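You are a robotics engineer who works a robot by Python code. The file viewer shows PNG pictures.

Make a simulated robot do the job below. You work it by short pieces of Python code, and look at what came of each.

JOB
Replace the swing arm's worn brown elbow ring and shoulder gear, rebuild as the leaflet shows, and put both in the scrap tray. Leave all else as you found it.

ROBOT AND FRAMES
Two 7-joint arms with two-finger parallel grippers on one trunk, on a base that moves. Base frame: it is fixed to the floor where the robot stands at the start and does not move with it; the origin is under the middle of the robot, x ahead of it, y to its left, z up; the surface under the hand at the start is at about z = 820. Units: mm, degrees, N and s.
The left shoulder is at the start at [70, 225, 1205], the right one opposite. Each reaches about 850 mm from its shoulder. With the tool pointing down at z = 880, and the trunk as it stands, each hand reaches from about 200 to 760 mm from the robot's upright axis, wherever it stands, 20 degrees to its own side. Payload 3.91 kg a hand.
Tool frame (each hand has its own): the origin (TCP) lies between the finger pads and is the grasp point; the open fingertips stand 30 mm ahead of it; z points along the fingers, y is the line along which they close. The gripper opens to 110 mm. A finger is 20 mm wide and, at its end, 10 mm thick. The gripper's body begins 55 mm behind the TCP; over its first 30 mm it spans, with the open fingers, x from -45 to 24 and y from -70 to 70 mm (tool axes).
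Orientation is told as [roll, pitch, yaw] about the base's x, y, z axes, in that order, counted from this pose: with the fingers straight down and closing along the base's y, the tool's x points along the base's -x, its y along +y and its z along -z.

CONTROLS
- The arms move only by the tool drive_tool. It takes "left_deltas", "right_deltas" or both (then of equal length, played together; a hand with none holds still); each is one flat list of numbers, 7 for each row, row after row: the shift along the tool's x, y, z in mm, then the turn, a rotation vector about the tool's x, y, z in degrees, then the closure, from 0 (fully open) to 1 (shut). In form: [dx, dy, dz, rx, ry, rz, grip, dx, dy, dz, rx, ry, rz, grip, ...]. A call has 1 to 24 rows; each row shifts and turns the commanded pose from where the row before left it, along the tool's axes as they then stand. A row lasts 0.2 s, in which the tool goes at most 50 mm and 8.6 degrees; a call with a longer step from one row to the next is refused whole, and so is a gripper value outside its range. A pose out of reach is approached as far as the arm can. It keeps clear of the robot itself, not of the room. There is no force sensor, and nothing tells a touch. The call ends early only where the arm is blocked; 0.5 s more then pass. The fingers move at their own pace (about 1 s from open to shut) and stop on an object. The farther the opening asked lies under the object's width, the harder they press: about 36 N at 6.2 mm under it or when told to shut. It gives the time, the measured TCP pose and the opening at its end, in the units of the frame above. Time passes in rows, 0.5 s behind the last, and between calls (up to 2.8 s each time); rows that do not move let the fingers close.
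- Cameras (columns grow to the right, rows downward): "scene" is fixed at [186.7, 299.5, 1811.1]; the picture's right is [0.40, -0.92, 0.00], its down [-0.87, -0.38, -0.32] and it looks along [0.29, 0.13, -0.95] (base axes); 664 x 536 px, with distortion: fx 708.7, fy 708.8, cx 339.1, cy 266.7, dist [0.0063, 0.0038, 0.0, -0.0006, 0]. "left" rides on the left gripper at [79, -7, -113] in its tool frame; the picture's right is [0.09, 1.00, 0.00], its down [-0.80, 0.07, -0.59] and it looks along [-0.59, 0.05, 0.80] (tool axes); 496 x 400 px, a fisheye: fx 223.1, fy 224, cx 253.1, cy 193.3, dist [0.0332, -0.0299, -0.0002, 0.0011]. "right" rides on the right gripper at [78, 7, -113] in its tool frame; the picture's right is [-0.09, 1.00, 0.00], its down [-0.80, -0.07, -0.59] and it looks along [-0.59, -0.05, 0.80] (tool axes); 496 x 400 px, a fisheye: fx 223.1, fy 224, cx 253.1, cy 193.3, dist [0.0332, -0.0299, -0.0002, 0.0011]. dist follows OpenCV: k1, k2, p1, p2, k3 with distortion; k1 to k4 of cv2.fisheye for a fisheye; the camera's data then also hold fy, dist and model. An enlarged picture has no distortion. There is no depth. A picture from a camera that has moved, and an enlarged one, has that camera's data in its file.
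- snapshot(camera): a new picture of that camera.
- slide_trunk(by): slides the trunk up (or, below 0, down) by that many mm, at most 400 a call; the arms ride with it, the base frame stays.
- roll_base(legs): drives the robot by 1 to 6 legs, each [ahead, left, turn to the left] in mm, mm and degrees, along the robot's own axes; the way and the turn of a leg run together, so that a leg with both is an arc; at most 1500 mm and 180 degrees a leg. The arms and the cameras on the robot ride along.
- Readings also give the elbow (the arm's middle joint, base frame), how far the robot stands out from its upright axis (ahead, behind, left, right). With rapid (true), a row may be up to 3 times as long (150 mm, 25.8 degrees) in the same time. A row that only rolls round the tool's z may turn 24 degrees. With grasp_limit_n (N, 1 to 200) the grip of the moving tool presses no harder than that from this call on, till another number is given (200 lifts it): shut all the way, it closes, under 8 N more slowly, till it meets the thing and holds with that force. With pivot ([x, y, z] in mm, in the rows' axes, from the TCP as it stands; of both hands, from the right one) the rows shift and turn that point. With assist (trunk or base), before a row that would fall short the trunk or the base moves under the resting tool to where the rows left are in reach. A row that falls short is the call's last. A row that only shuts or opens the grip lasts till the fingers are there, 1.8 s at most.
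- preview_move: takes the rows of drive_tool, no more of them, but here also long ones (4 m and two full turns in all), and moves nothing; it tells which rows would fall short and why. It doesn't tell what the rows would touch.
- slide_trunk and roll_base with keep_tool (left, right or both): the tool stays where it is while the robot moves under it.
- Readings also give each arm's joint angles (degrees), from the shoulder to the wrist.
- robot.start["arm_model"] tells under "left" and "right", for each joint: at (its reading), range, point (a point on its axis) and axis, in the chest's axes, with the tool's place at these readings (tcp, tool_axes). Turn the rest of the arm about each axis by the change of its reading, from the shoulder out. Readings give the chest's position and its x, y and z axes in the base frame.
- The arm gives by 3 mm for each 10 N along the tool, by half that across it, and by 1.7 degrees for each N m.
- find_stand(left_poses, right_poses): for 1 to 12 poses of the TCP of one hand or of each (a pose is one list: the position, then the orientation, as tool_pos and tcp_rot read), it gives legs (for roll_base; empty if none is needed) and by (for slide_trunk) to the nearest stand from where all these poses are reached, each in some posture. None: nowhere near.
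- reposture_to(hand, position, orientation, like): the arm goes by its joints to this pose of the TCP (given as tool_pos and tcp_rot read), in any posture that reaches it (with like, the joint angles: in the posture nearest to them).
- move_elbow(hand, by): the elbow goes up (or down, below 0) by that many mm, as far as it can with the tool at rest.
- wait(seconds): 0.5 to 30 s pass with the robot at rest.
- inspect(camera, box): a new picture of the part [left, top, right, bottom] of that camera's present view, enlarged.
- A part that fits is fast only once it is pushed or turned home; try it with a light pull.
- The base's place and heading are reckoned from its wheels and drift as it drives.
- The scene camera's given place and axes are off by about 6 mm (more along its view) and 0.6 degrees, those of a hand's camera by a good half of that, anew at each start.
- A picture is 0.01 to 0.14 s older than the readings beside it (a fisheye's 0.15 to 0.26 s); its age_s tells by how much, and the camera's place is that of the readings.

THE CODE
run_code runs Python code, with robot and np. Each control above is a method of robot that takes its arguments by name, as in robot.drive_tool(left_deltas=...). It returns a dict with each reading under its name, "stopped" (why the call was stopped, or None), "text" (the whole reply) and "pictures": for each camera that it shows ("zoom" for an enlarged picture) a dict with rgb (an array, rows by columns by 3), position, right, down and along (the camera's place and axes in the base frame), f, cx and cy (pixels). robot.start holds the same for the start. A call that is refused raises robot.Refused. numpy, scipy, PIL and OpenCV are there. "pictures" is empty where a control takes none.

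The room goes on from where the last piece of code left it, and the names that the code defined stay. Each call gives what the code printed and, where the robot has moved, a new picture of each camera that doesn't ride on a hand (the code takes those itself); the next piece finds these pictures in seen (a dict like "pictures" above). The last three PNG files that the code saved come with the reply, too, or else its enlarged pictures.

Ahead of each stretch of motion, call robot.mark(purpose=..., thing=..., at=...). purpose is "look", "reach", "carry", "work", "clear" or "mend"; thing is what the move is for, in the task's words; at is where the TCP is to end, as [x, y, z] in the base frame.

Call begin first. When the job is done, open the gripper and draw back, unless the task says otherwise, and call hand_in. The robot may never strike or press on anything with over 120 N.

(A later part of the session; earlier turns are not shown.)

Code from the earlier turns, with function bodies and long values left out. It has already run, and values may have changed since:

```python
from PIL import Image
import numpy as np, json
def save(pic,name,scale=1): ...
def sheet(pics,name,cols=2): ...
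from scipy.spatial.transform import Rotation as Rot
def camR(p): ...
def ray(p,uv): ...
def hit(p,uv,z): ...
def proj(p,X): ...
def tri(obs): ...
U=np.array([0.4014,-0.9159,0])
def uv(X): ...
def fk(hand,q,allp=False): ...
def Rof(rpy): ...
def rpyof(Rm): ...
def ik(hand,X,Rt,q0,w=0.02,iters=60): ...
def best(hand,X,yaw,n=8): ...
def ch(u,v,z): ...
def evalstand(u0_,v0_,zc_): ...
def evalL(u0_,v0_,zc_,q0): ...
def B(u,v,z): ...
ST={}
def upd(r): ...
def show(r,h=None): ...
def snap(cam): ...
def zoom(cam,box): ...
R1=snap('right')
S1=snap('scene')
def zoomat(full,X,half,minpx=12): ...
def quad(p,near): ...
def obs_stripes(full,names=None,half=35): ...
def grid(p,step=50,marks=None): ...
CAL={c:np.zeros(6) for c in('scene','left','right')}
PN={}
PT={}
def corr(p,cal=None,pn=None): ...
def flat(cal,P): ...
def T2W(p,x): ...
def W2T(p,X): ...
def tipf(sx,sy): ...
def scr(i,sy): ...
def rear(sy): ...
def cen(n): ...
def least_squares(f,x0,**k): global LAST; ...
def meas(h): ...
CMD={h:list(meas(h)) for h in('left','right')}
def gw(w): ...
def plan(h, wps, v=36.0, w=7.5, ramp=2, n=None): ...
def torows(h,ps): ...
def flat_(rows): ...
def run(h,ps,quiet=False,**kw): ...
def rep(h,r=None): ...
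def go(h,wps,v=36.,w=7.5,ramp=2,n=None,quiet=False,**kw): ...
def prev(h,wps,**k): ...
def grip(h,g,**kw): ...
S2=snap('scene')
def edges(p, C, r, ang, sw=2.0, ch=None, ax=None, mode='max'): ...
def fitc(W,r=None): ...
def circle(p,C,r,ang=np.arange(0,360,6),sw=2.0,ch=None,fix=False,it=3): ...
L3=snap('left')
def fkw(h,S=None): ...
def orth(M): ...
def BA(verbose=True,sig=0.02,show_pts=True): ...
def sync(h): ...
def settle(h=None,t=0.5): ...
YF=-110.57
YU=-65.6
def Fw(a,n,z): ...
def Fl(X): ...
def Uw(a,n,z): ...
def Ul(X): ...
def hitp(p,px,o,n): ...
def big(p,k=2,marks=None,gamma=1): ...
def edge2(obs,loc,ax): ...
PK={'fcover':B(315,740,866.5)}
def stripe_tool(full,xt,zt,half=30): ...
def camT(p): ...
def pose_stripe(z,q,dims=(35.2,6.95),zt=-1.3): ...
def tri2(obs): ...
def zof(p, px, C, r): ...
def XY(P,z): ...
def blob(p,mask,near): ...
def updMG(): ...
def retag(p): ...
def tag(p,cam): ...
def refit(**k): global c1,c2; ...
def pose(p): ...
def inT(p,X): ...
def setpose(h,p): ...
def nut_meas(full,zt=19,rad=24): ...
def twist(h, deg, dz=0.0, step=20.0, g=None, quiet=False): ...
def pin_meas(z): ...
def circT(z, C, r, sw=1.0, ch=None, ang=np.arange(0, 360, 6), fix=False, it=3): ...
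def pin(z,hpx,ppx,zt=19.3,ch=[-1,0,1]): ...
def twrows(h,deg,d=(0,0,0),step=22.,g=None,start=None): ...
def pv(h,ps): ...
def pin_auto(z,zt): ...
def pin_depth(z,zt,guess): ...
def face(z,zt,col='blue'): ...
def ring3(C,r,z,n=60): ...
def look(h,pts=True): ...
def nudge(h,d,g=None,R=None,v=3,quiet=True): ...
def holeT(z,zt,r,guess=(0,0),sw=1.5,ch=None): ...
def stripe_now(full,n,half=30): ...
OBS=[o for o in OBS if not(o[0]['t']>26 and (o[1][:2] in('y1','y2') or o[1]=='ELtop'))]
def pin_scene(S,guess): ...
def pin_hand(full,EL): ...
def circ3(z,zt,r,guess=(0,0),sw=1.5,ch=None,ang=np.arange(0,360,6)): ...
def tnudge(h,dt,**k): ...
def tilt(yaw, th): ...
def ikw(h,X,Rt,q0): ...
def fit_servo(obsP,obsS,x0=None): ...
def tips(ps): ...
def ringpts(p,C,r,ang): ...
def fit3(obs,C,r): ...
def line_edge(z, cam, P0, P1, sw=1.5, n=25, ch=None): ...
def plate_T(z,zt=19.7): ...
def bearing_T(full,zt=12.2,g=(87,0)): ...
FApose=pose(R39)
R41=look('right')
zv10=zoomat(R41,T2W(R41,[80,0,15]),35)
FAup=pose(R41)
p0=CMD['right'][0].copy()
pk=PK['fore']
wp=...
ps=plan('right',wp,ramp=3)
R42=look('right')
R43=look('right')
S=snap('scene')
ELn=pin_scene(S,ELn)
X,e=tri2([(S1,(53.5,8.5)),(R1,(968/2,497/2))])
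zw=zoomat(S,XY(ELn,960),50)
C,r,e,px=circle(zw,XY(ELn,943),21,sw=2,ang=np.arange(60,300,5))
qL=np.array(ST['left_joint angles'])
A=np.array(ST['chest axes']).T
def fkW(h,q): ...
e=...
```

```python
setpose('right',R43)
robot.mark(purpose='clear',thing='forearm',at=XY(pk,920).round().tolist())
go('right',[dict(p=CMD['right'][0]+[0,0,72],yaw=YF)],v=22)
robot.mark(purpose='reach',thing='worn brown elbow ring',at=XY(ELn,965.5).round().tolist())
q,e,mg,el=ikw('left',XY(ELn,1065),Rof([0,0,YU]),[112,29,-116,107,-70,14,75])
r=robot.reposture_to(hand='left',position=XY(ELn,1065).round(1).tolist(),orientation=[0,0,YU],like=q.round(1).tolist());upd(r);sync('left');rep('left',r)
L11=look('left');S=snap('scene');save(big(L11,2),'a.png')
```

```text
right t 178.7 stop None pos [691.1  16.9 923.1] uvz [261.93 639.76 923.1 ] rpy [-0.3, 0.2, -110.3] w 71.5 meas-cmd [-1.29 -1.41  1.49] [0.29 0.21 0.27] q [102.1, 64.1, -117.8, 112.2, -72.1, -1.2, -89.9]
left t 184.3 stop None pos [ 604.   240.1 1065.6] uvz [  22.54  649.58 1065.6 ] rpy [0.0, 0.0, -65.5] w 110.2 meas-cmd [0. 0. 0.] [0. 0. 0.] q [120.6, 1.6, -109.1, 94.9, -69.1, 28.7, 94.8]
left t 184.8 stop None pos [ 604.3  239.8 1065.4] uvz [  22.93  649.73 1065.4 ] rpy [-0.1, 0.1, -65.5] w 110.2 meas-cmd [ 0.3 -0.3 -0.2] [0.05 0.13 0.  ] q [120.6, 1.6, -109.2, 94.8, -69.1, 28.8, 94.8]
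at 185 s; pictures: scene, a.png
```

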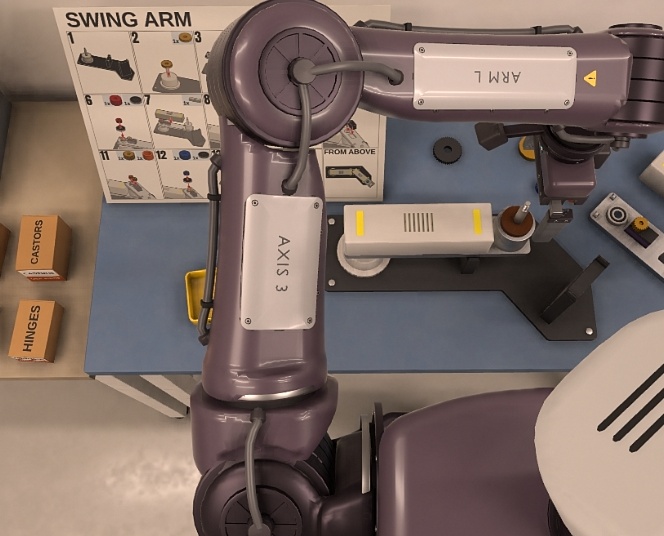

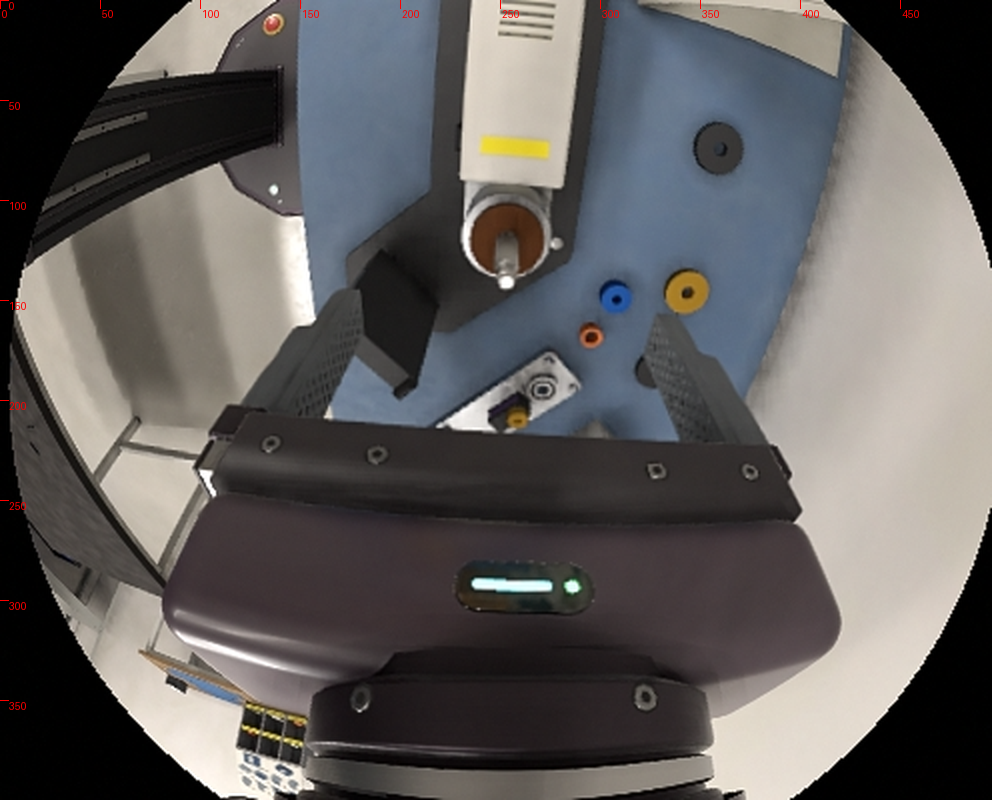

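```python
out=[]
z=zoomat(L11,PT['ring'],28);C,r,e,px=circle(z,PT['ring'],21,sw=3,ch=[-1,0,1]);print('ring',C-PT['ring'],r,e);OBS.append((z,'ring',proj(corr(z),C)));out.append(grid(z,marks=px))
z=zoomat(L11,PT['gear'],28);C,r,e,px=circle(z,PT['gear'],6.37,sw=2,it=4);print('gear',C-PT['gear'],r,e);out.append(grid(z,marks=px));zgl=(z,proj(corr(z),C),e)
z=zoomat(L11,ELn,16);C,r,e,px=circle(z,ELn,3,sw=1.5,ch=[-1,0,0],it=4);print('pin',C-ELn,r,e);out.append(grid(z,marks=px));zpl=(z,proj(corr(z),C),e)
z=zoomat(L11,XY(ELn,943),30);C,r,e,px=circle(z,XY(ELn,943),21,sw=2,ch=[0,0,1],ang=np.arange(0,230,4));print('worn',C-ELn,r,e);out.append(grid(z,marks=px))
sheet(out,'a.png',4)
print(stripe_now(L11,'y2'),stripe_now(S,'y2'),stripe_now(S,'y1'))
```

```text
ring [ 0.22 -0.84  0.  ] 20.93589781512498 0.029459127962947917
gear [ 0.34 -0.77  0.  ] 6.360019322247327 0.02758499094992839
pin [ 0.05 -1.05  0.  ] 2.9949934410377983 0.01651738447850226
worn [ -1.1    1.43 -56.  ] 20.739626719666603 0.13008725003404997
[ 0.91 -0.84  0.  ] [0.89 0.02 0.  ] [-0.   -0.52  0.  ]
at 185 s; pictures: a.png
```

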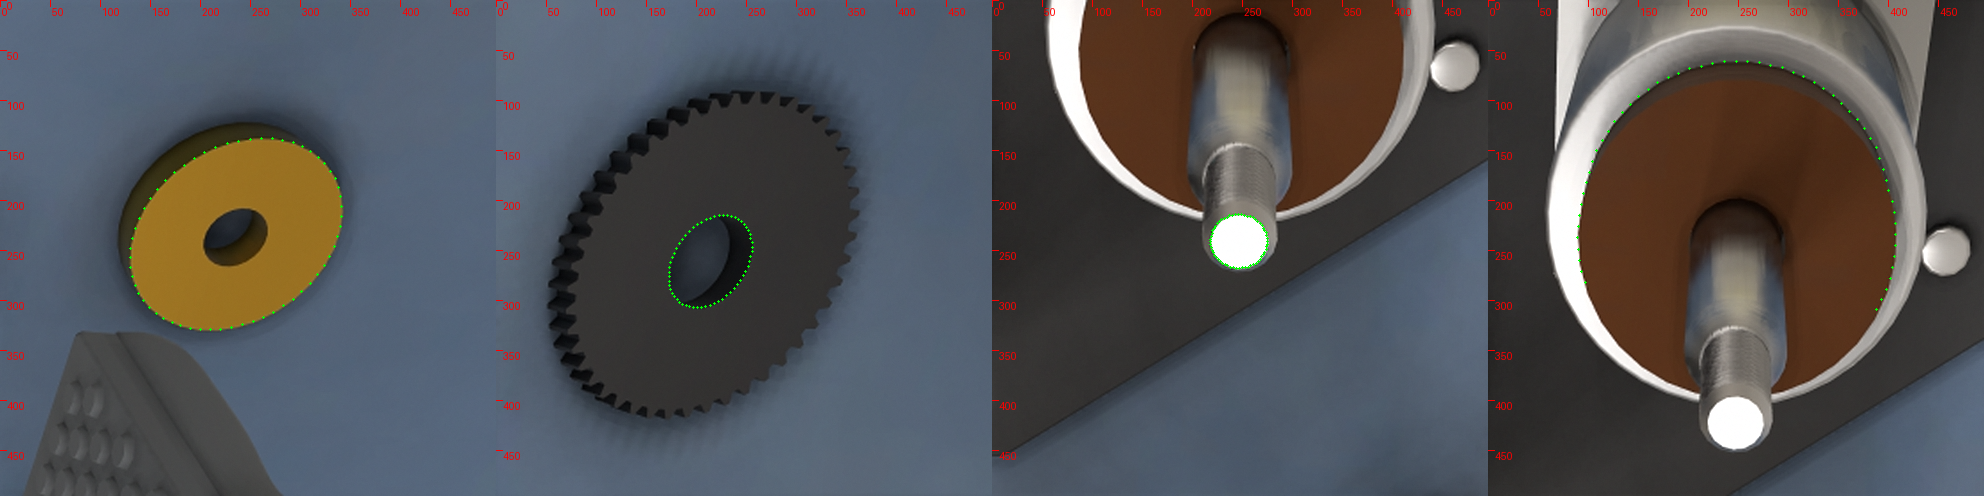

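```python
OBS.append((zgl[0],'gear',zgl[1]));OBS.append((zpl[0],'EL2',zpl[1]))
zz_=zoomat(S,ELn,14);C,r,e,px=circle(zz_,ELn,3,sw=1.2,ch=[-1,0,0],it=4);OBS.append((zz_,'EL2',proj(corr(zz_),C)))
refit(verbose=False);print(CAL,PN['left',L11['t']],PT['EL2'],ELn,PT['gear'],PT['ring'])
ELn=PT['EL2'].copy();setpose('left',L11)
T=XY(ELn,966)
go('left',[dict(p=XY(T,1030),yaw=YU,g=gw(70),r=10,v=18),dict(p=T,g=gw(58),v=14)])
L12=look('left');zw1=zoomat(L12,T2W(L12,[0,0,22]),30)
a=circ3(zw1,23,21,(0,0),sw=2,ang=np.r_[np.arange(100,165,3),np.arange(195,260,3)],ch=[0,0,1]);print(a[:3],pose(L12)[0]-T)
save(big(zw1,2,a[3],gamma=.75),'a.png')
```

```text
{'scene': array([-5.87, -1.38, -5.6 , -0.25, -0.54, -0.34]), 'left': array([-0.59,  2.13, -4.42, -0.22, -0.06,  0.19]), 'right': array([ 1.78, -2.12,  2.25,  0.07, -0.28,  0.27])} [-0.11  0.48 -0.09  0.06 -0.04  0.02] [ 603.39  240.57 1000.65] [603.99 240.55 999.  ] [728.1  371.24 827.62] [785.71 252.04 828.49]
left t 187.4 stop None pos [603.  238.5 965.9] uvz [ 23.6  648.02 965.9 ] rpy [-0.1, -0.3, -65.5] w 58.0 meas-cmd [-0.39 -2.07 -0.1 ] [-0.31 -0.03  0.1 ] q [109.8, -0.9, -116.1, 94.0, -62.0, 17.8, 96.1]
left t 187.9 stop None pos [602.9 238.5 966. ] uvz [ 23.56 647.93 966.  ] rpy [0.0, -0.3, -65.5] w 58.0 meas-cmd [-0.49 -2.07  0.  ] [-0.27 -0.12  0.1 ] q [109.8, -0.9, -116.1, 94.0, -62.0, 17.8, 96.1]
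(array([-0.21,  1.54, 21.72]), np.float64(21.19363963337956), np.float64(0.03126833917560212)) [-0.74 -1.75 -0.56]
at 188 s; pictures: scene, a.png
```

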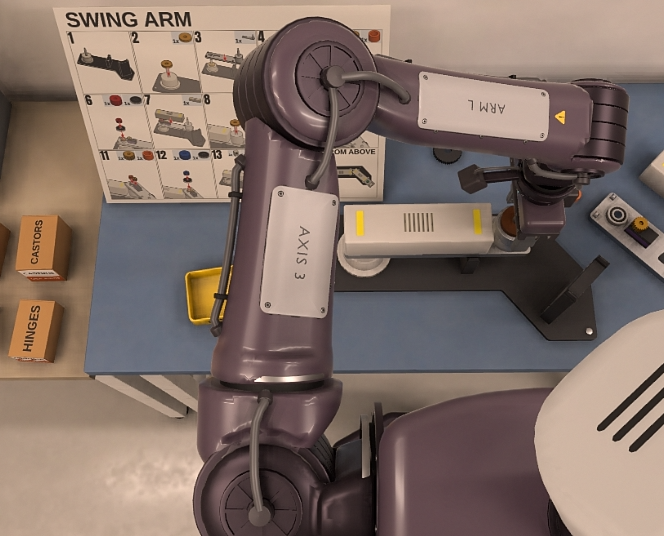

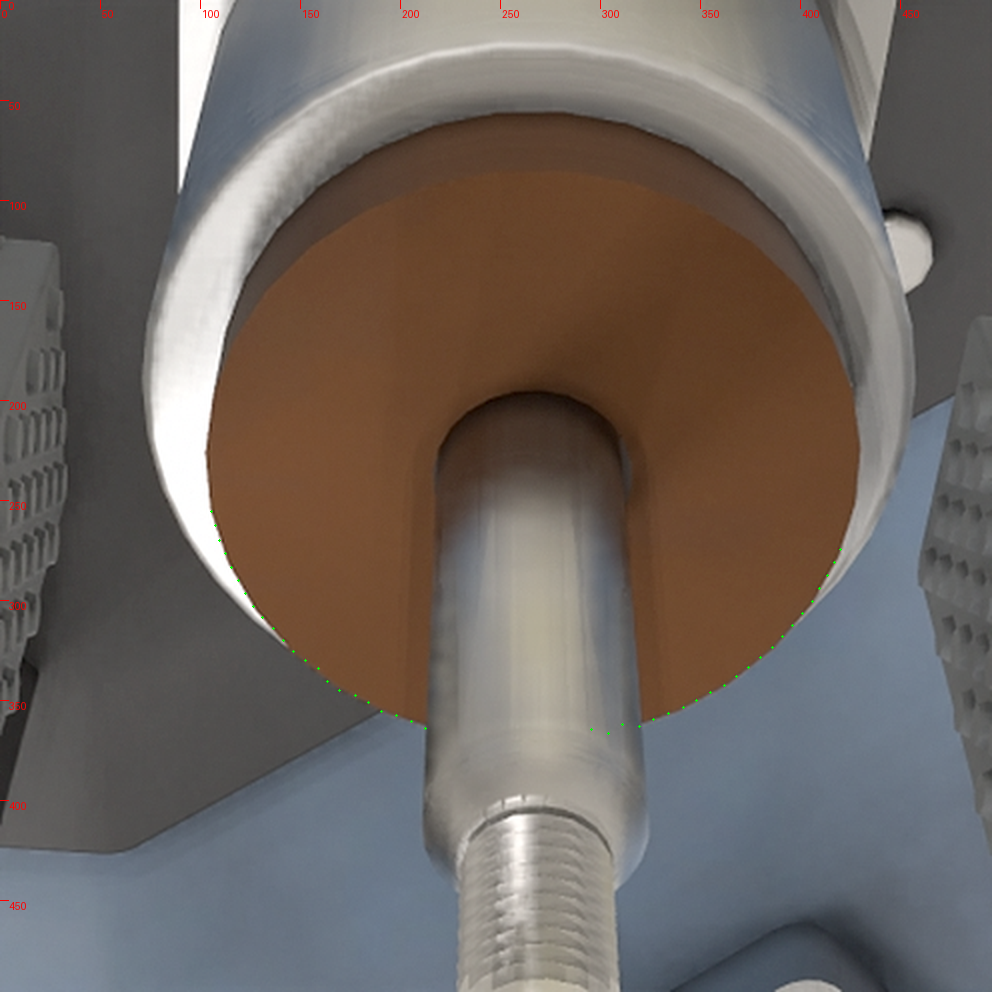

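```python
tnudge('left',[-0.2,1.5,-1.0],g=gw(50));grip('left',1.0,quiet=True)
robot.mark(purpose='work',thing='lift the worn ring off the pin',at=XY(ELn,1045).round().tolist())
go('left',[dict(p=CMD['left'][0]+[0,0,78])],v=9)
L13=look('left');zw2=zoomat(L13,T2W(L13,[0,0,22]),30);a=circ3(zw2,23,21,(0,0),sw=2,ang=np.r_[np.arange(110,250,3),np.arange(-70,70,3)]);print(a[:3])
from PIL import Image as I_
def crop(p,box,k): 
    im=Image.fromarray(p['rgb'].astype(np.uint8)).crop(box);return {'rgb':np.array(im.resize((im.width*k,im.height*k),Image.BICUBIC))}
sheet([big(zw2,1.3,a[3]),crop(S2,(175,250,280,335),7),crop(L3,(175,75,255,145),8)],'a.png',3)
```

```text
left t 193.0 stop None pos [ 605.4  242.1 1044.7] uvz [  21.27  651.66 1044.7 ] rpy [-0.1, -0.2, -65.5] w 41.2 meas-cmd [ 0.56  1.09 -0.3 ] [-0.22  0.01  0.1 ] q [118.1, 1.6, -110.4, 95.1, -67.5, 26.2, 95.0]
left t 193.5 stop None pos [ 605.5  242.1 1044.6] uvz [  21.31  651.76 1044.6 ] rpy [-0.1, -0.2, -65.5] w 41.2 meas-cmd [ 0.66  1.09 -0.4 ] [-0.22  0.01  0.1 ] q [118.1, 1.6, -110.5, 95.1, -67.5, 26.1, 95.0]
(array([-0.48, -0.1 , 23.38]), np.float64(20.94283018053919), np.float64(0.02823124999320825))
at 194 s; pictures: scene
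```

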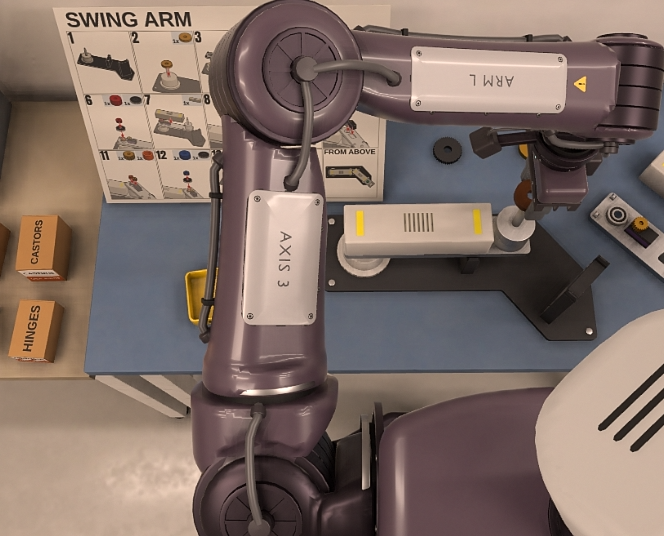

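```python
sheet([crop(S2,(175,250,280,335),7),crop(L3,(175,75,255,145),8)],'t.png',2)
```

```text
at 194 s; pictures: t.png
```

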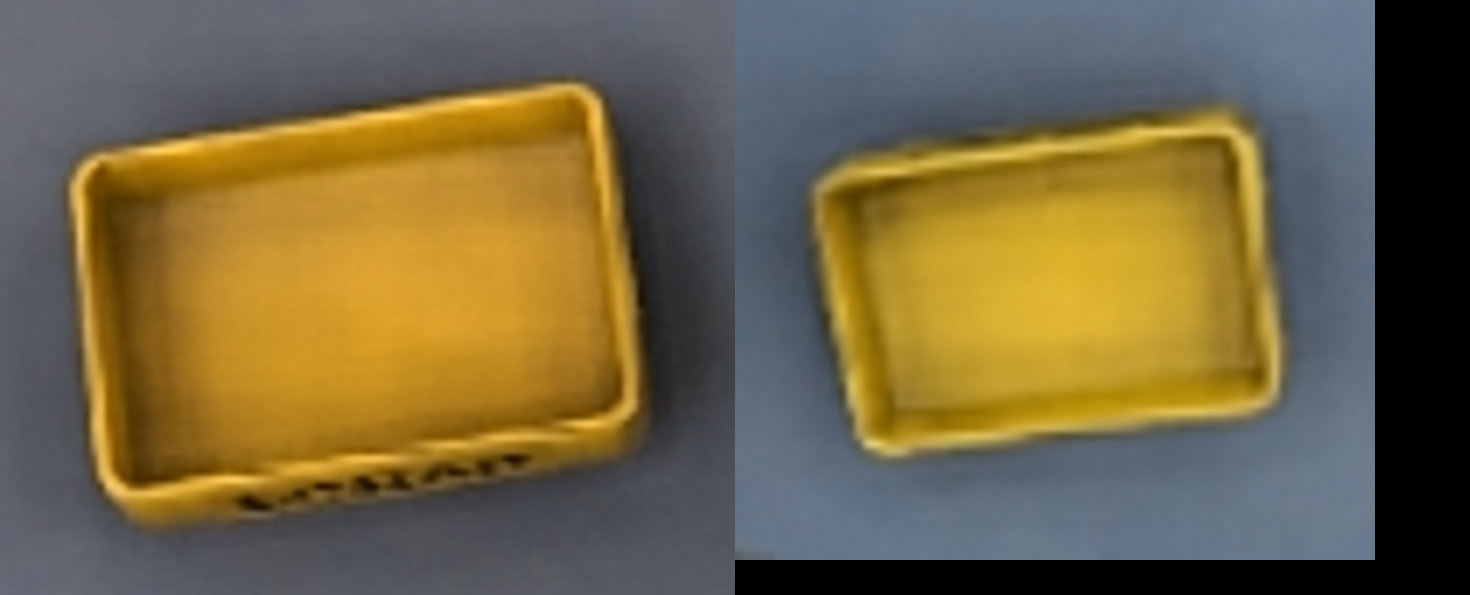

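```python
cs=lambda x,y:(175+(x+.5)/7-.5,250+(y+.5)/7-.5);cl=lambda x,y:(175+(x-735+.5)/8-.5,75+(y+.5)/8-.5)
TR=[]
for a,b in[((78,162),(1277,399)),((594,87),(868,448)),((634,413),(819,186)),((108,498),(1245,120))]:
    X,e=tri2([(S2,cs(*a)),(L3,cl(*b))]);print(uv(X),e);TR.append(X)
TR=np.array(TR);TC=TR.mean(0);d=(TR[1]-TR[0]+TR[2]-TR[3])/2;print(uv(TC),np.linalg.norm(d),np.linalg.norm((TR[0]-TR[3]+TR[1]-TR[2])/2),np.degrees(np.arctan2(d[1],d[0])))
X,e=tri2([(S2,cs(108,205)),(L3,cl(1256,368))]);print('floor',uv(X),e)
X,e=tri2([(S2,cs(583,133)),(L3,cl(895,412))]);print('floor',uv(X),e)
```

```text
[-435.06  602.76  848.96] [1.59 1.59]
[-329.84  620.3   849.31] [0.91 0.91]
[-319.1   551.4   847.38] [0.89 0.89]
[-423.17  531.43  852.64] [1.19 1.19]
[-376.79  576.47  849.57] 106.33748662232959 71.03240651332703 -56.17315817766425
floor [-429.16  595.39  845.4 ] [0.9 0.9]
floor [-333.67  615.45  834.4 ] [0.71 0.71]
at 194 s; pictures: none, as the robot has not moved
```

```python
YT=-56.2;AT=np.array([np.cos(np.radians(YT)),np.sin(np.radians(YT)),0]);NT_=np.array([-AT[1],AT[0],0])
setpose('left',L13);p0=CMD['left'][0].copy();T=XY(TC-24*AT,902)
robot.mark(purpose='carry',thing='worn ring to the scrap tray',at=XY(T,857).round().tolist())
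wp=[dict(p=XY(T,1020)+40*U,r=110,yaw=YT),dict(p=XY(T,940),r=15),dict(p=T,v=20)]
ps=plan('left',wp);pv('left',ps);print(np.array([uv(p) for p,_,_ in ps]).round(0).tolist())
```

```text
every row is in reach
[[13.0, 649.0, 1044.0], [-13.0, 644.0, 1043.0], [-49.0, 637.0, 1040.0], [-84.0, 629.0, 1038.0], [-119.0, 622.0, 1036.0], [-154.0, 615.0, 1033.0], [-189.0, 608.0, 1031.0], [-224.0, 600.0, 1029.0], [-259.0, 593.0, 1027.0], [-294.0, 586.0, 1023.0], [-329.0, 580.0, 1015.0], [-361.0, 574.0, 1001.0], [-384.0, 572.0, 973.0], [-398.0, 572.0, 942.0], [-400.0, 572.0, 922.0], [-400.0, 572.0, 907.0], [-400.0, 572.0, 902.0]]
at 194 s; pictures: scene
```

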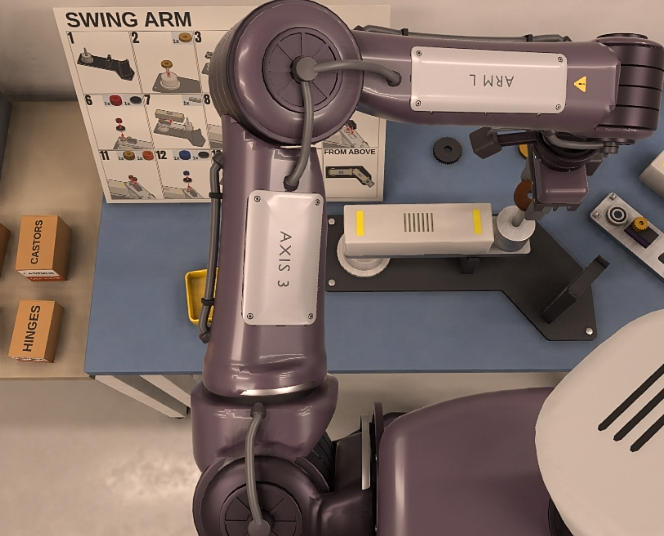

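```python
run('left',ps);L14=look('left');S=snap('scene')
zt1=zoomat(L14,XY(TC-15*AT,840),62);zt2=zoomat(S,XY(TC,840),62);zf=zoomat(L14,T2W(L14,[0,-27,15]),26)
sheet([big(zt1,2),big(zf,2,gamma=.7)],'a.png');save(big(zt2,2),'b.png')
```

```text
left t 197.9 stop None pos [365.5 597.  904.8] uvz [-400.08  574.4   904.8 ] rpy [0.2, 0.1, -56.7] w 41.2 meas-cmd [2.1  0.55 2.8 ] [ 0.19 -0.11 -0.5 ] q [111.0, 83.3, -130.0, 121.1, -72.0, -8.1, 45.9]
left t 198.4 stop None pos [365.3 597.  904.7] uvz [-400.16  574.21  904.7 ] rpy [0.2, 0.1, -56.7] w 41.2 meas-cmd [1.9  0.55 2.7 ] [ 0.19 -0.11 -0.5 ] q [111.0, 83.3, -130.1, 121.1, -72.0, -8.1, 45.9]
at 198 s; pictures: scene, a.png, b.png
```

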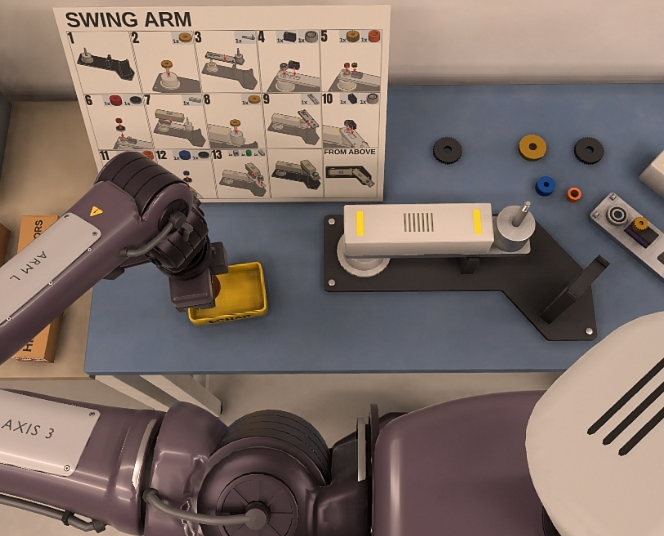

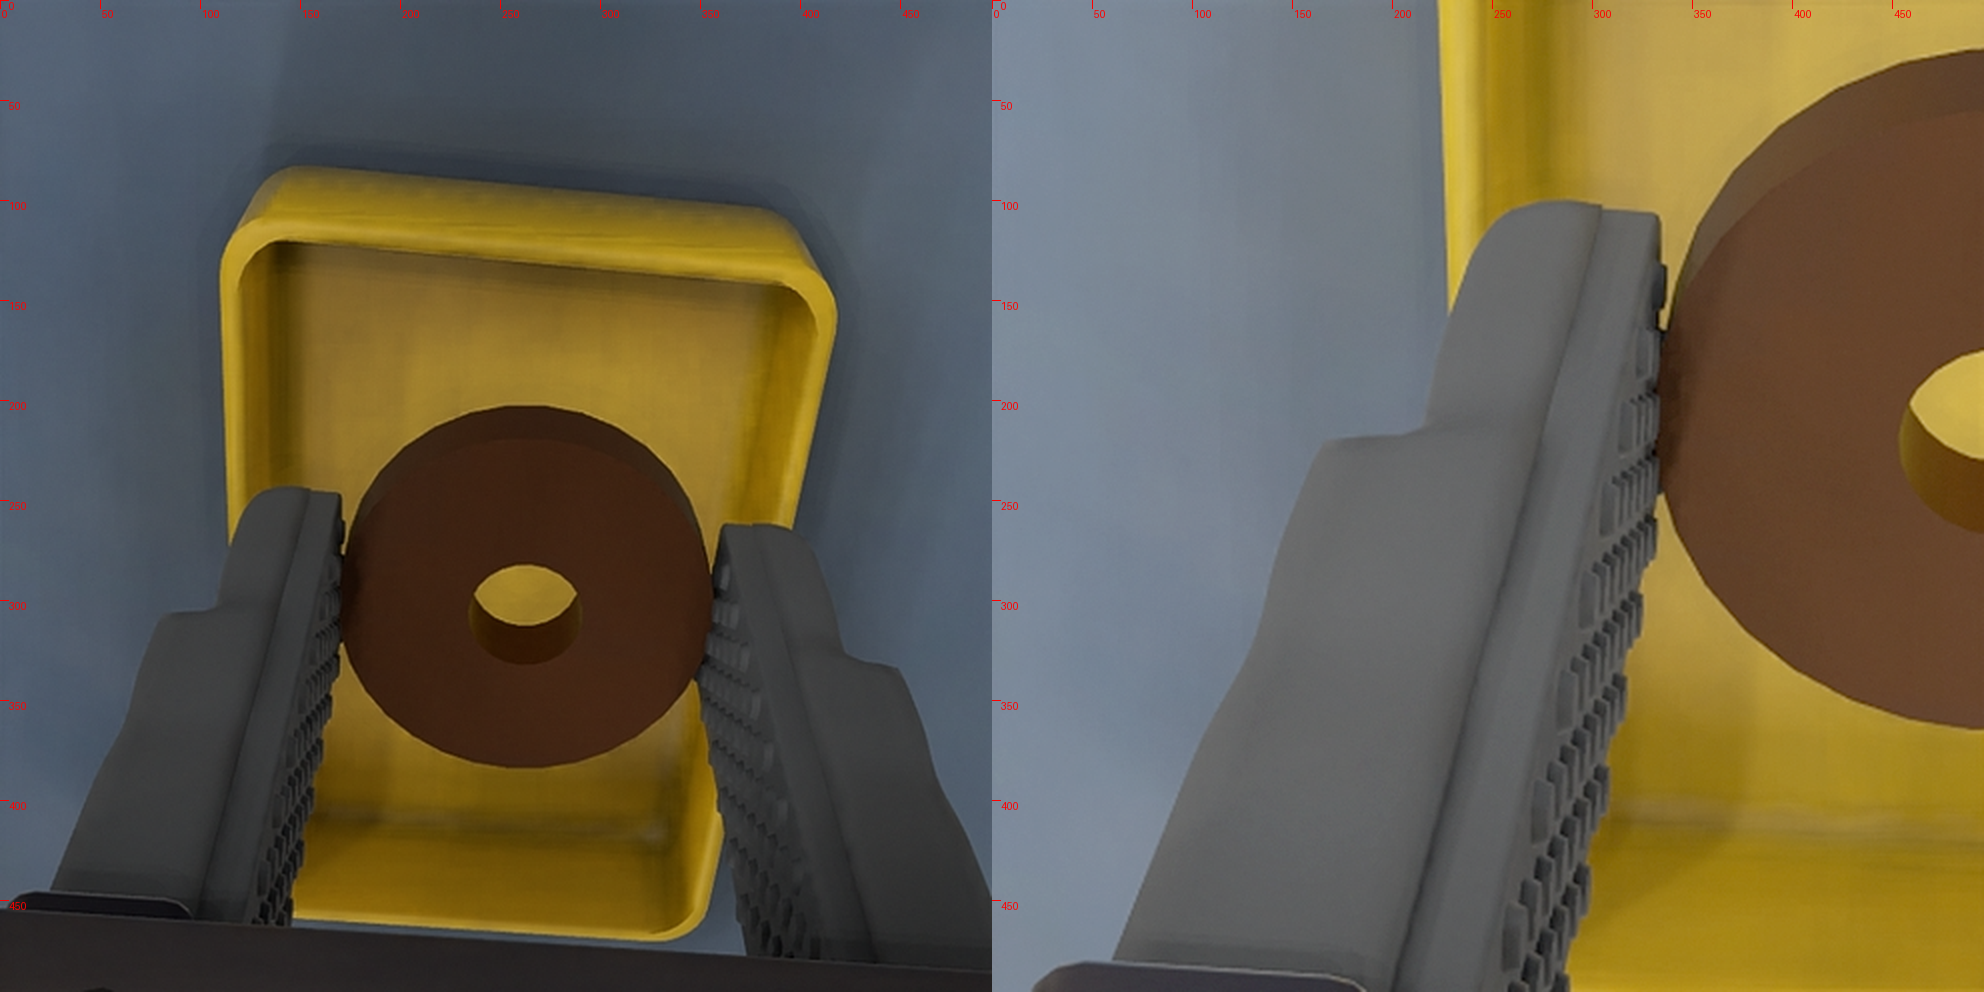

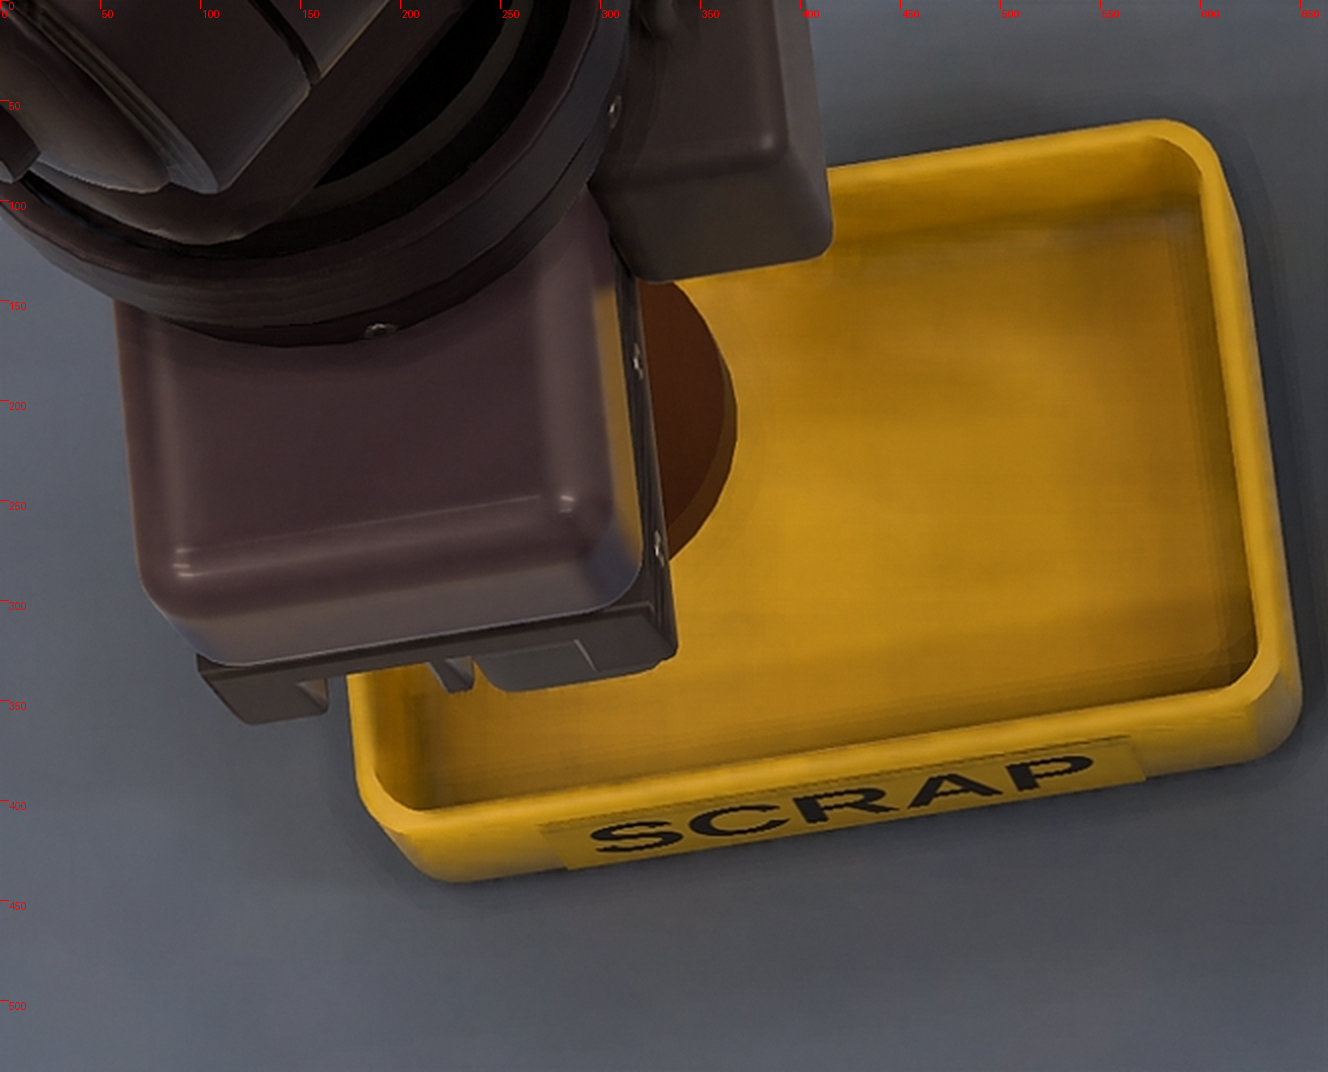

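```python
TlA=lambda X:np.array([(np.asarray(X)-TC)@NT_,(np.asarray(X)-TC)@AT,np.asarray(X)[...,2]]).T   # edges along the short side
TlN=lambda X:np.array([(np.asarray(X)-TC)@AT,(np.asarray(X)-TC)@NT_,np.asarray(X)[...,2]]).T
print('right end',edge2([(zt1,[(155,458.5),(320,466)]),(zt2,[(601,105),(628,315)])],TlA,None))
print('near side',edge2([(zt1,[(119,150),(123,240)]),(zt2,[(230,403),(605,346)])],TlN,None))
print('far side',edge2([(zt1,[(408,170),(392,255)]),(zt2,[(420,91),(560,69)])],TlN,None))
for zz_ in(852,855,858):
    print(zz_,TlN(hit(corr(zt1),[(119,150),(408,170),(250,130.5),(250,462.5)],zz_)).round(1).tolist())
c=camT(zf)
for px in[(333,106),(215,215),(166,220),(132,322),(60,478),(225,170)]:
    d=ray(c,px)[0];print(px,[(c['position']+d*(x-c['position'][0])/d[0]).round(1) for x in(10,7)])
print('floor',tri2([(zt1,(332,416)),(zt2,(595,112))]))
```

```text
right end (array([ 52.25, 848.72]), array([-0.3 ,  0.3 , -0.31,  0.31]))
near side (array([-33.81, 848.31]), array([ 0.07, -0.07, -0.57,  0.57]))
far side (array([ 36.81, 846.21]), array([ 0.17, -0.17, -0.08,  0.08]))
852 [[-46.3, -33.3, 852.0], [-46.9, 35.3, 852.0], [-53.1, -3.0, 852.0], [49.1, 4.2, 852.0]]
855 [[-47.3, -32.8, 855.0], [-47.9, 34.5, 855.0], [-54.0, -3.0, 855.0], [46.4, 4.0, 855.0]]
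858 [[-48.3, -32.3, 858.0], [-48.9, 33.8, 858.0], [-54.9, -3.0, 858.0], [43.7, 3.9, 858.0]]
(333, 106) [array([ 10. , -21.5,  29.1]), array([  7. , -22.1,  35.4])]
(215, 215) [array([ 10. , -30.6,   1.9]), array([  7. , -31.6,   7. ])]
(166, 220) [array([ 10. , -35.1,   0.2]), array([  7. , -36.3,   5.2])]
(132, 322) [array([ 10. , -34.5, -17.9]), array([  7. , -35.7, -13.6])]
(60, 478) [array([ 10. , -35.3, -39.3]), array([  7. , -36.5, -35.9])]
(225, 170) [array([ 10. , -31.2,  11.5]), array([  7. , -32.2,  17. ])]
floor (array([430.95, 553.45, 825.02]), array([0.44, 0.44]))
at 198 s; pictures: none, as the robot has not moved
```

```python
setpose('left',L14);print(TlN(CMD['left'][0]))
T=XY(TC-26*AT+1.3*NT_,855.2)
go('left',[dict(p=XY(T,893),yaw=YT,v=8),dict(p=XY(T,862),v=10),dict(p=T,v=3)]);L15=look('left')
a=circ3(zoomat(L15,T2W(L15,[0,0,22]),30),23,21,(0,0),sw=2,ang=np.r_[np.arange(110,250,3),np.arange(-70,70,3)]);print(a[:3])
robot.mark(purpose='clear',thing='worn ring in the scrap tray',at=XY(T,900).round().tolist())
grip('left',gw(46),quiet=True);L16=look('left');z=zoomat(L16,T2W(L16,[0,0,22]),45)
a=circ3(z,23,21,(0,0),sw=2.5,ang=np.r_[np.arange(110,250,3),np.arange(-70,70,3)]);print(a[:3])
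save(big(z,2),'a.png')
S=snap('scene');print(stripe_now(S,'y1'),stripe_now(S,'y2'))
```

```text
[-23.34   2.2  903.77]
left t 200.5 stop None pos [363.6 599.6 854.9] uvz [-403.22  573.7   854.9 ] rpy [0.0, 0.1, -56.1] w 41.2 meas-cmd [ 0.23  0.77 -0.3 ] [0.08 0.06 0.1 ] q [97.5, 80.6, -126.4, 116.3, -62.9, -11.6, 43.3]
left t 201.0 stop None pos [363.6 599.5 854.8] uvz [-403.13  573.66  854.8 ] rpy [0.0, 0.0, -56.1] w 41.2 meas-cmd [ 0.23  0.67 -0.4 ] [0.  0.  0.1] q [97.5, 80.6, -126.4, 116.3, -62.9, -11.6, 43.3]
(array([-0.48, -0.11, 23.38]), np.float64(20.942651672622286), np.float64(0.03217424027040039))
left t 202.3 stop None pos [362.3 599.1 855.5] uvz [-403.29  572.31  855.5 ] rpy [0.0, 0.0, -56.1] w 46.2 meas-cmd [-1.07  0.27  0.3 ] [0.  0.  0.1] q [97.4, 80.5, -126.4, 116.2, -62.8, -11.6, 43.3]
(array([-0.52, -0.58, 22.46]), np.float64(21.081275875712585), np.float64(0.046321958396269736))
[-0.04 -0.53  0.  ] [0.88 0.03 0.  ]
at 202 s; pictures: scene, a.png
```

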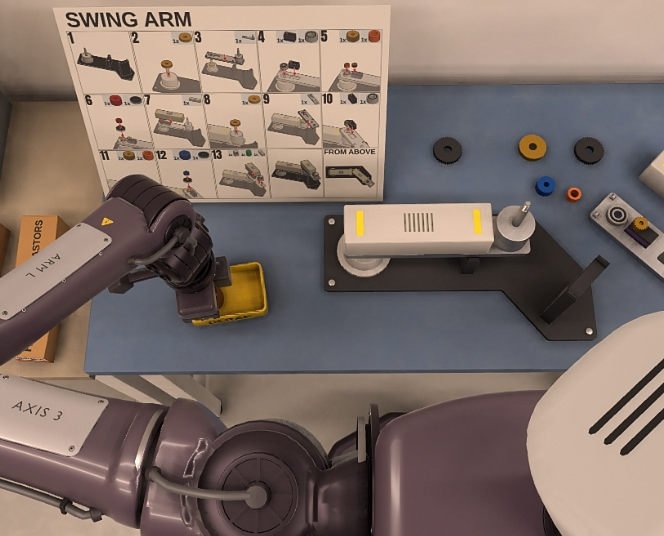

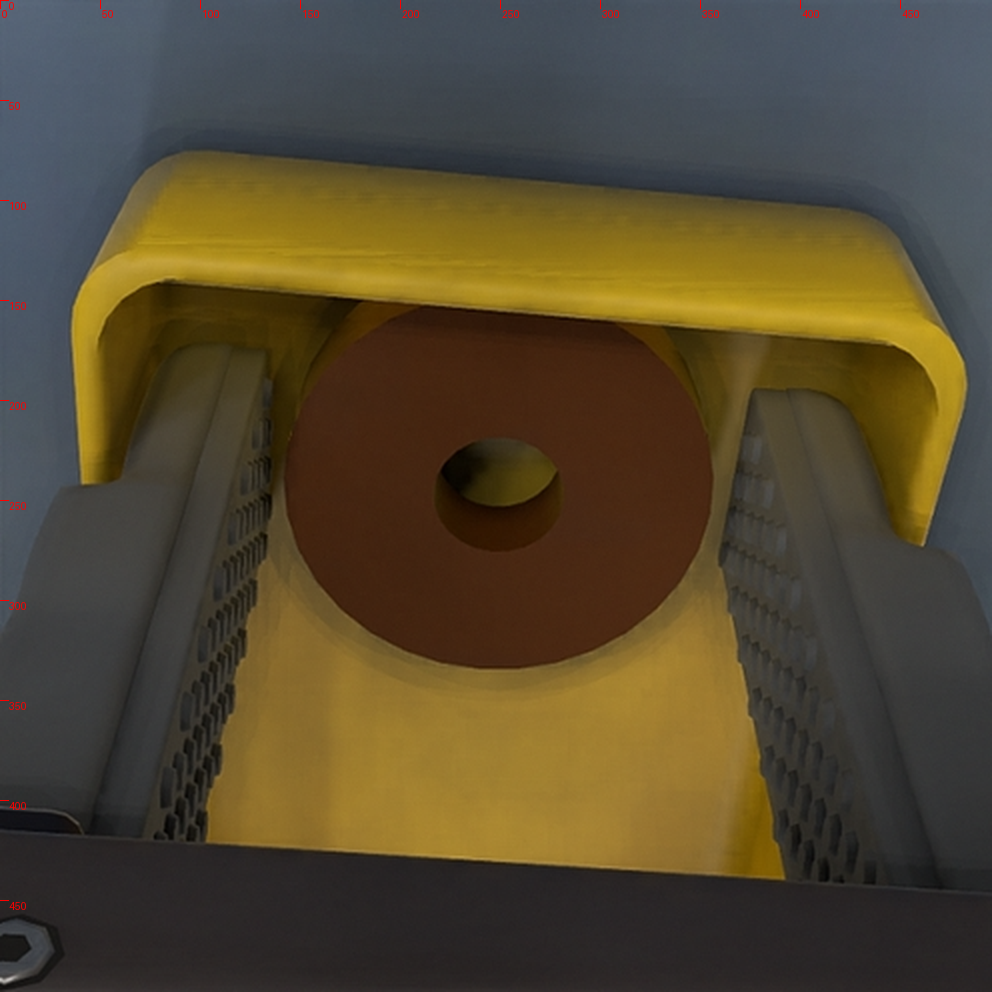

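```python
u1=cen('y1')+stripe_now(S,'y1');u2=cen('y2')+stripe_now(S,'y2');UCn=(u1+u2)/2;YU2=np.degrees(np.arctan2(*(u2-u1)[1::-1]));print(UCn,YU2,uv(UCn))
setpose('left',L16);p0=CMD['left'][0].copy()
T=UCn-[0,0,1.5];Tc=T+[-1.5,-0.8,-1.5]*np.array([0,0,0])
robot.mark(purpose='reach',thing='upper arm cover',at=T.round().tolist())
wp=[dict(p=XY(p0,895),v=16),dict(p=XY(p0,1005),r=90,g=gw(60)),dict(p=XY(T,1005),yaw=YU2,r=28,g=gw(78)),dict(p=T+[0,0,1],v=18)]
ps=plan('left',wp);pv('left',ps);print(np.array([uv(p) for p,_,_ in ps]).round(0).tolist())
run('left',ps);L17=look('left')
z,q=stripe_tool(L17,78,-1,30);print(pose_stripe(z,q,dims=(35.28,0)),pose(L17)[0]-T)
save(big(L17,2),'a.png')
```

```text
[548.93 359.5  941.18] -65.1510069186333 [-108.93  647.07  941.18]
every row is in reach
[[-403.0, 572.0, 859.0], [-403.0, 572.0, 871.0], [-403.0, 572.0, 887.0], [-403.0, 572.0, 911.0], [-403.0, 572.0, 946.0], [-394.0, 574.0, 979.0], [-366.0, 582.0, 998.0], [-332.0, 590.0, 1004.0], [-298.0, 599.0, 1005.0], [-264.0, 607.0, 1005.0], [-230.0, 616.0, 1005.0], [-196.0, 625.0, 1005.0], [-162.0, 633.0, 1005.0], [-128.0, 642.0, 1004.0], [-112.0, 646.0, 993.0], [-109.0, 647.0, 976.0], [-109.0, 647.0, 958.0], [-109.0, 647.0, 945.0], [-109.0, 647.0, 941.0]]
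left t 207.5 stop None pos [550.1 361.5 940.3] uvz [-110.29  648.94  940.3 ] rpy [0.0, -0.1, -64.9] w 77.9 meas-cmd [ 1.17  2.   -0.38] [-0.09 -0.04  0.25] q [108.3, 21.8, -121.2, 109.2, -61.6, 8.1, 86.8]
left t 208.0 stop None pos [550.3 361.6 940.4] uvz [-110.3   649.17  940.4 ] rpy [0.0, -0.1, -64.9] w 77.9 meas-cmd [ 1.37  2.1  -0.28] [-0.09 -0.04  0.25] q [108.3, 21.7, -121.2, 109.2, -61.6, 8.1, 86.8]
(array([76.84, -2.02, -0.88]), np.float64(-0.23975734982458094)) [1.09 1.05 1.1 ]
at 208 s; pictures: scene, a.png
```

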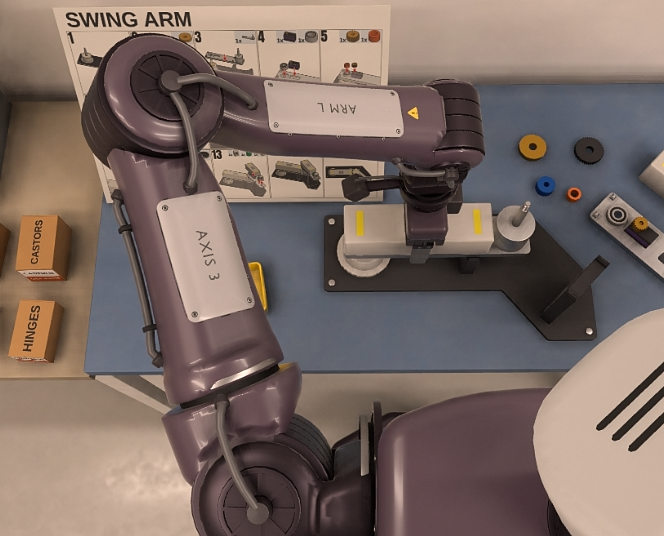

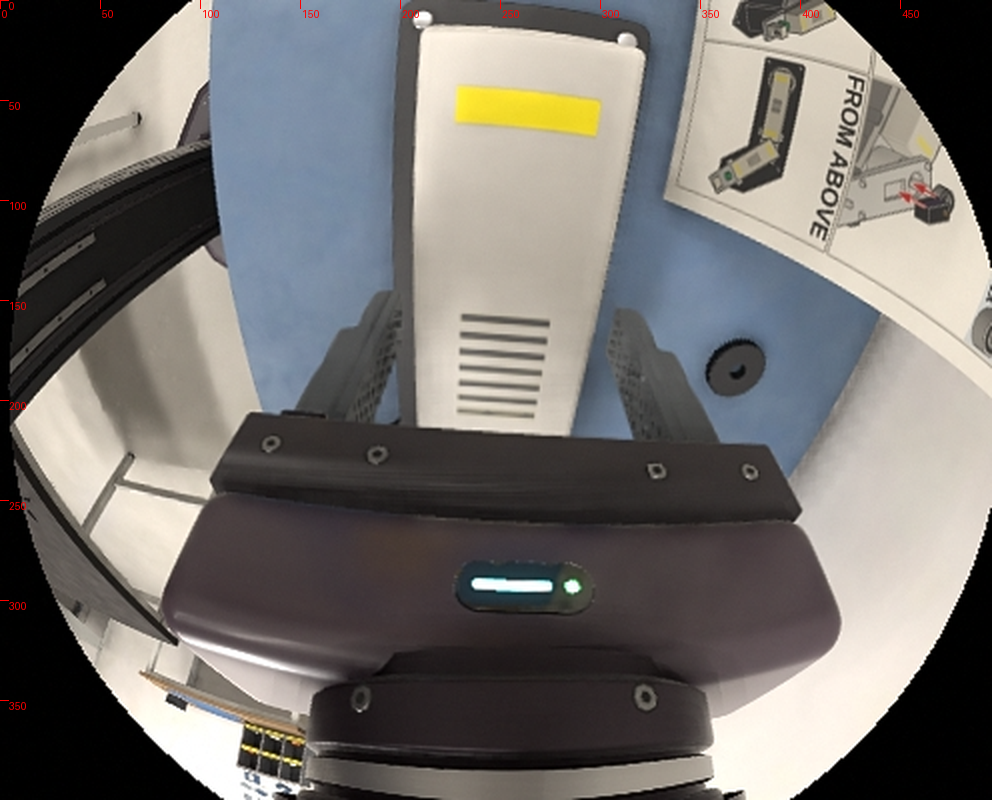

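```python
def yawby(h,deg): return Rot.from_rotvec([0,0,np.radians(deg)]).as_matrix()@CMD[h][1]
tnudge('left',[-1.1,-2.3,0.5],g=gw(66),R=yawby('left',-0.24));grip('left',1.0,quiet=True);L18=look('left')
z,q=stripe_tool(L18,78,-1,30);UCseatT=pose_stripe(z,q,dims=(35.28,0));print(UCseatT);UCpose=pose(L18);zUC=(z,q)
robot.mark(purpose='work',thing='pull off the upper arm cover',at=(T+[0,0,15]).round().tolist())
p0=CMD['left'][0].copy()
for dz in(2,4):
    go('left',[dict(p=p0+[0,0,dz])],v=2,ramp=1)
go('left',[dict(p=p0+[0,0,15])],v=4,ramp=1);L19=look('left');z,q=stripe_tool(L19,78,-1,30);print(pose_stripe(z,q,dims=(35.28,0)))
S=snap('scene');save(zoom('scene',[320,170,550,300]),'a.png',2)
```

```text
left t 210.8 stop None pos [549.6 360.1 939. ] uvz [-109.21  647.92  939.  ] rpy [-0.2, 0.0, -65.3] w 55.5 meas-cmd [ 2.3   2.56 -1.18] [-0.08  0.18  0.09] q [108.1, 21.4, -121.2, 109.2, -61.8, 8.2, 86.8]
(array([77.96, -0.3 , -1.9 ]), np.float64(0.10848046062239598))
left t 211.7 stop None pos [548.4 358.1 942.8] uvz [-107.86  646.02  942.8 ] rpy [-0.1, 0.1, -65.3] w 55.5 meas-cmd [1.1  0.56 0.62] [0.05 0.13 0.09] q [108.4, 21.5, -120.9, 109.5, -62.1, 8.4, 87.0]
left t 212.5 stop None pos [547.5 358.8 943.9] uvz [-108.86  645.48  943.9 ] rpy [-0.2, 0.1, -65.3] w 55.5 meas-cmd [ 0.2   1.26 -0.28] [0.01 0.22 0.09] q [108.5, 21.4, -120.8, 109.4, -62.2, 8.6, 87.0]
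left t 213.6 stop None pos [548.5 360.3 954.4] uvz [-109.83  647.    954.4 ] rpy [-0.2, 0.1, -65.3] w 55.5 meas-cmd [ 1.2   2.76 -0.78] [0.01 0.22 0.09] q [109.8, 22.2, -119.8, 110.1, -63.3, 9.9, 87.0]
left t 214.1 stop None pos [548.3 359.9 954.2] uvz [-109.54  646.65  954.2 ] rpy [-0.2, 0.1, -65.3] w 55.5 meas-cmd [ 1.    2.36 -0.98] [0.01 0.22 0.09] q [109.8, 22.2, -119.8, 110.1, -63.3, 9.9, 87.0]
(array([77.96, -0.3 , -1.93]), np.float64(0.10111225144539382))
at 214 s; pictures: scene, a.png
```

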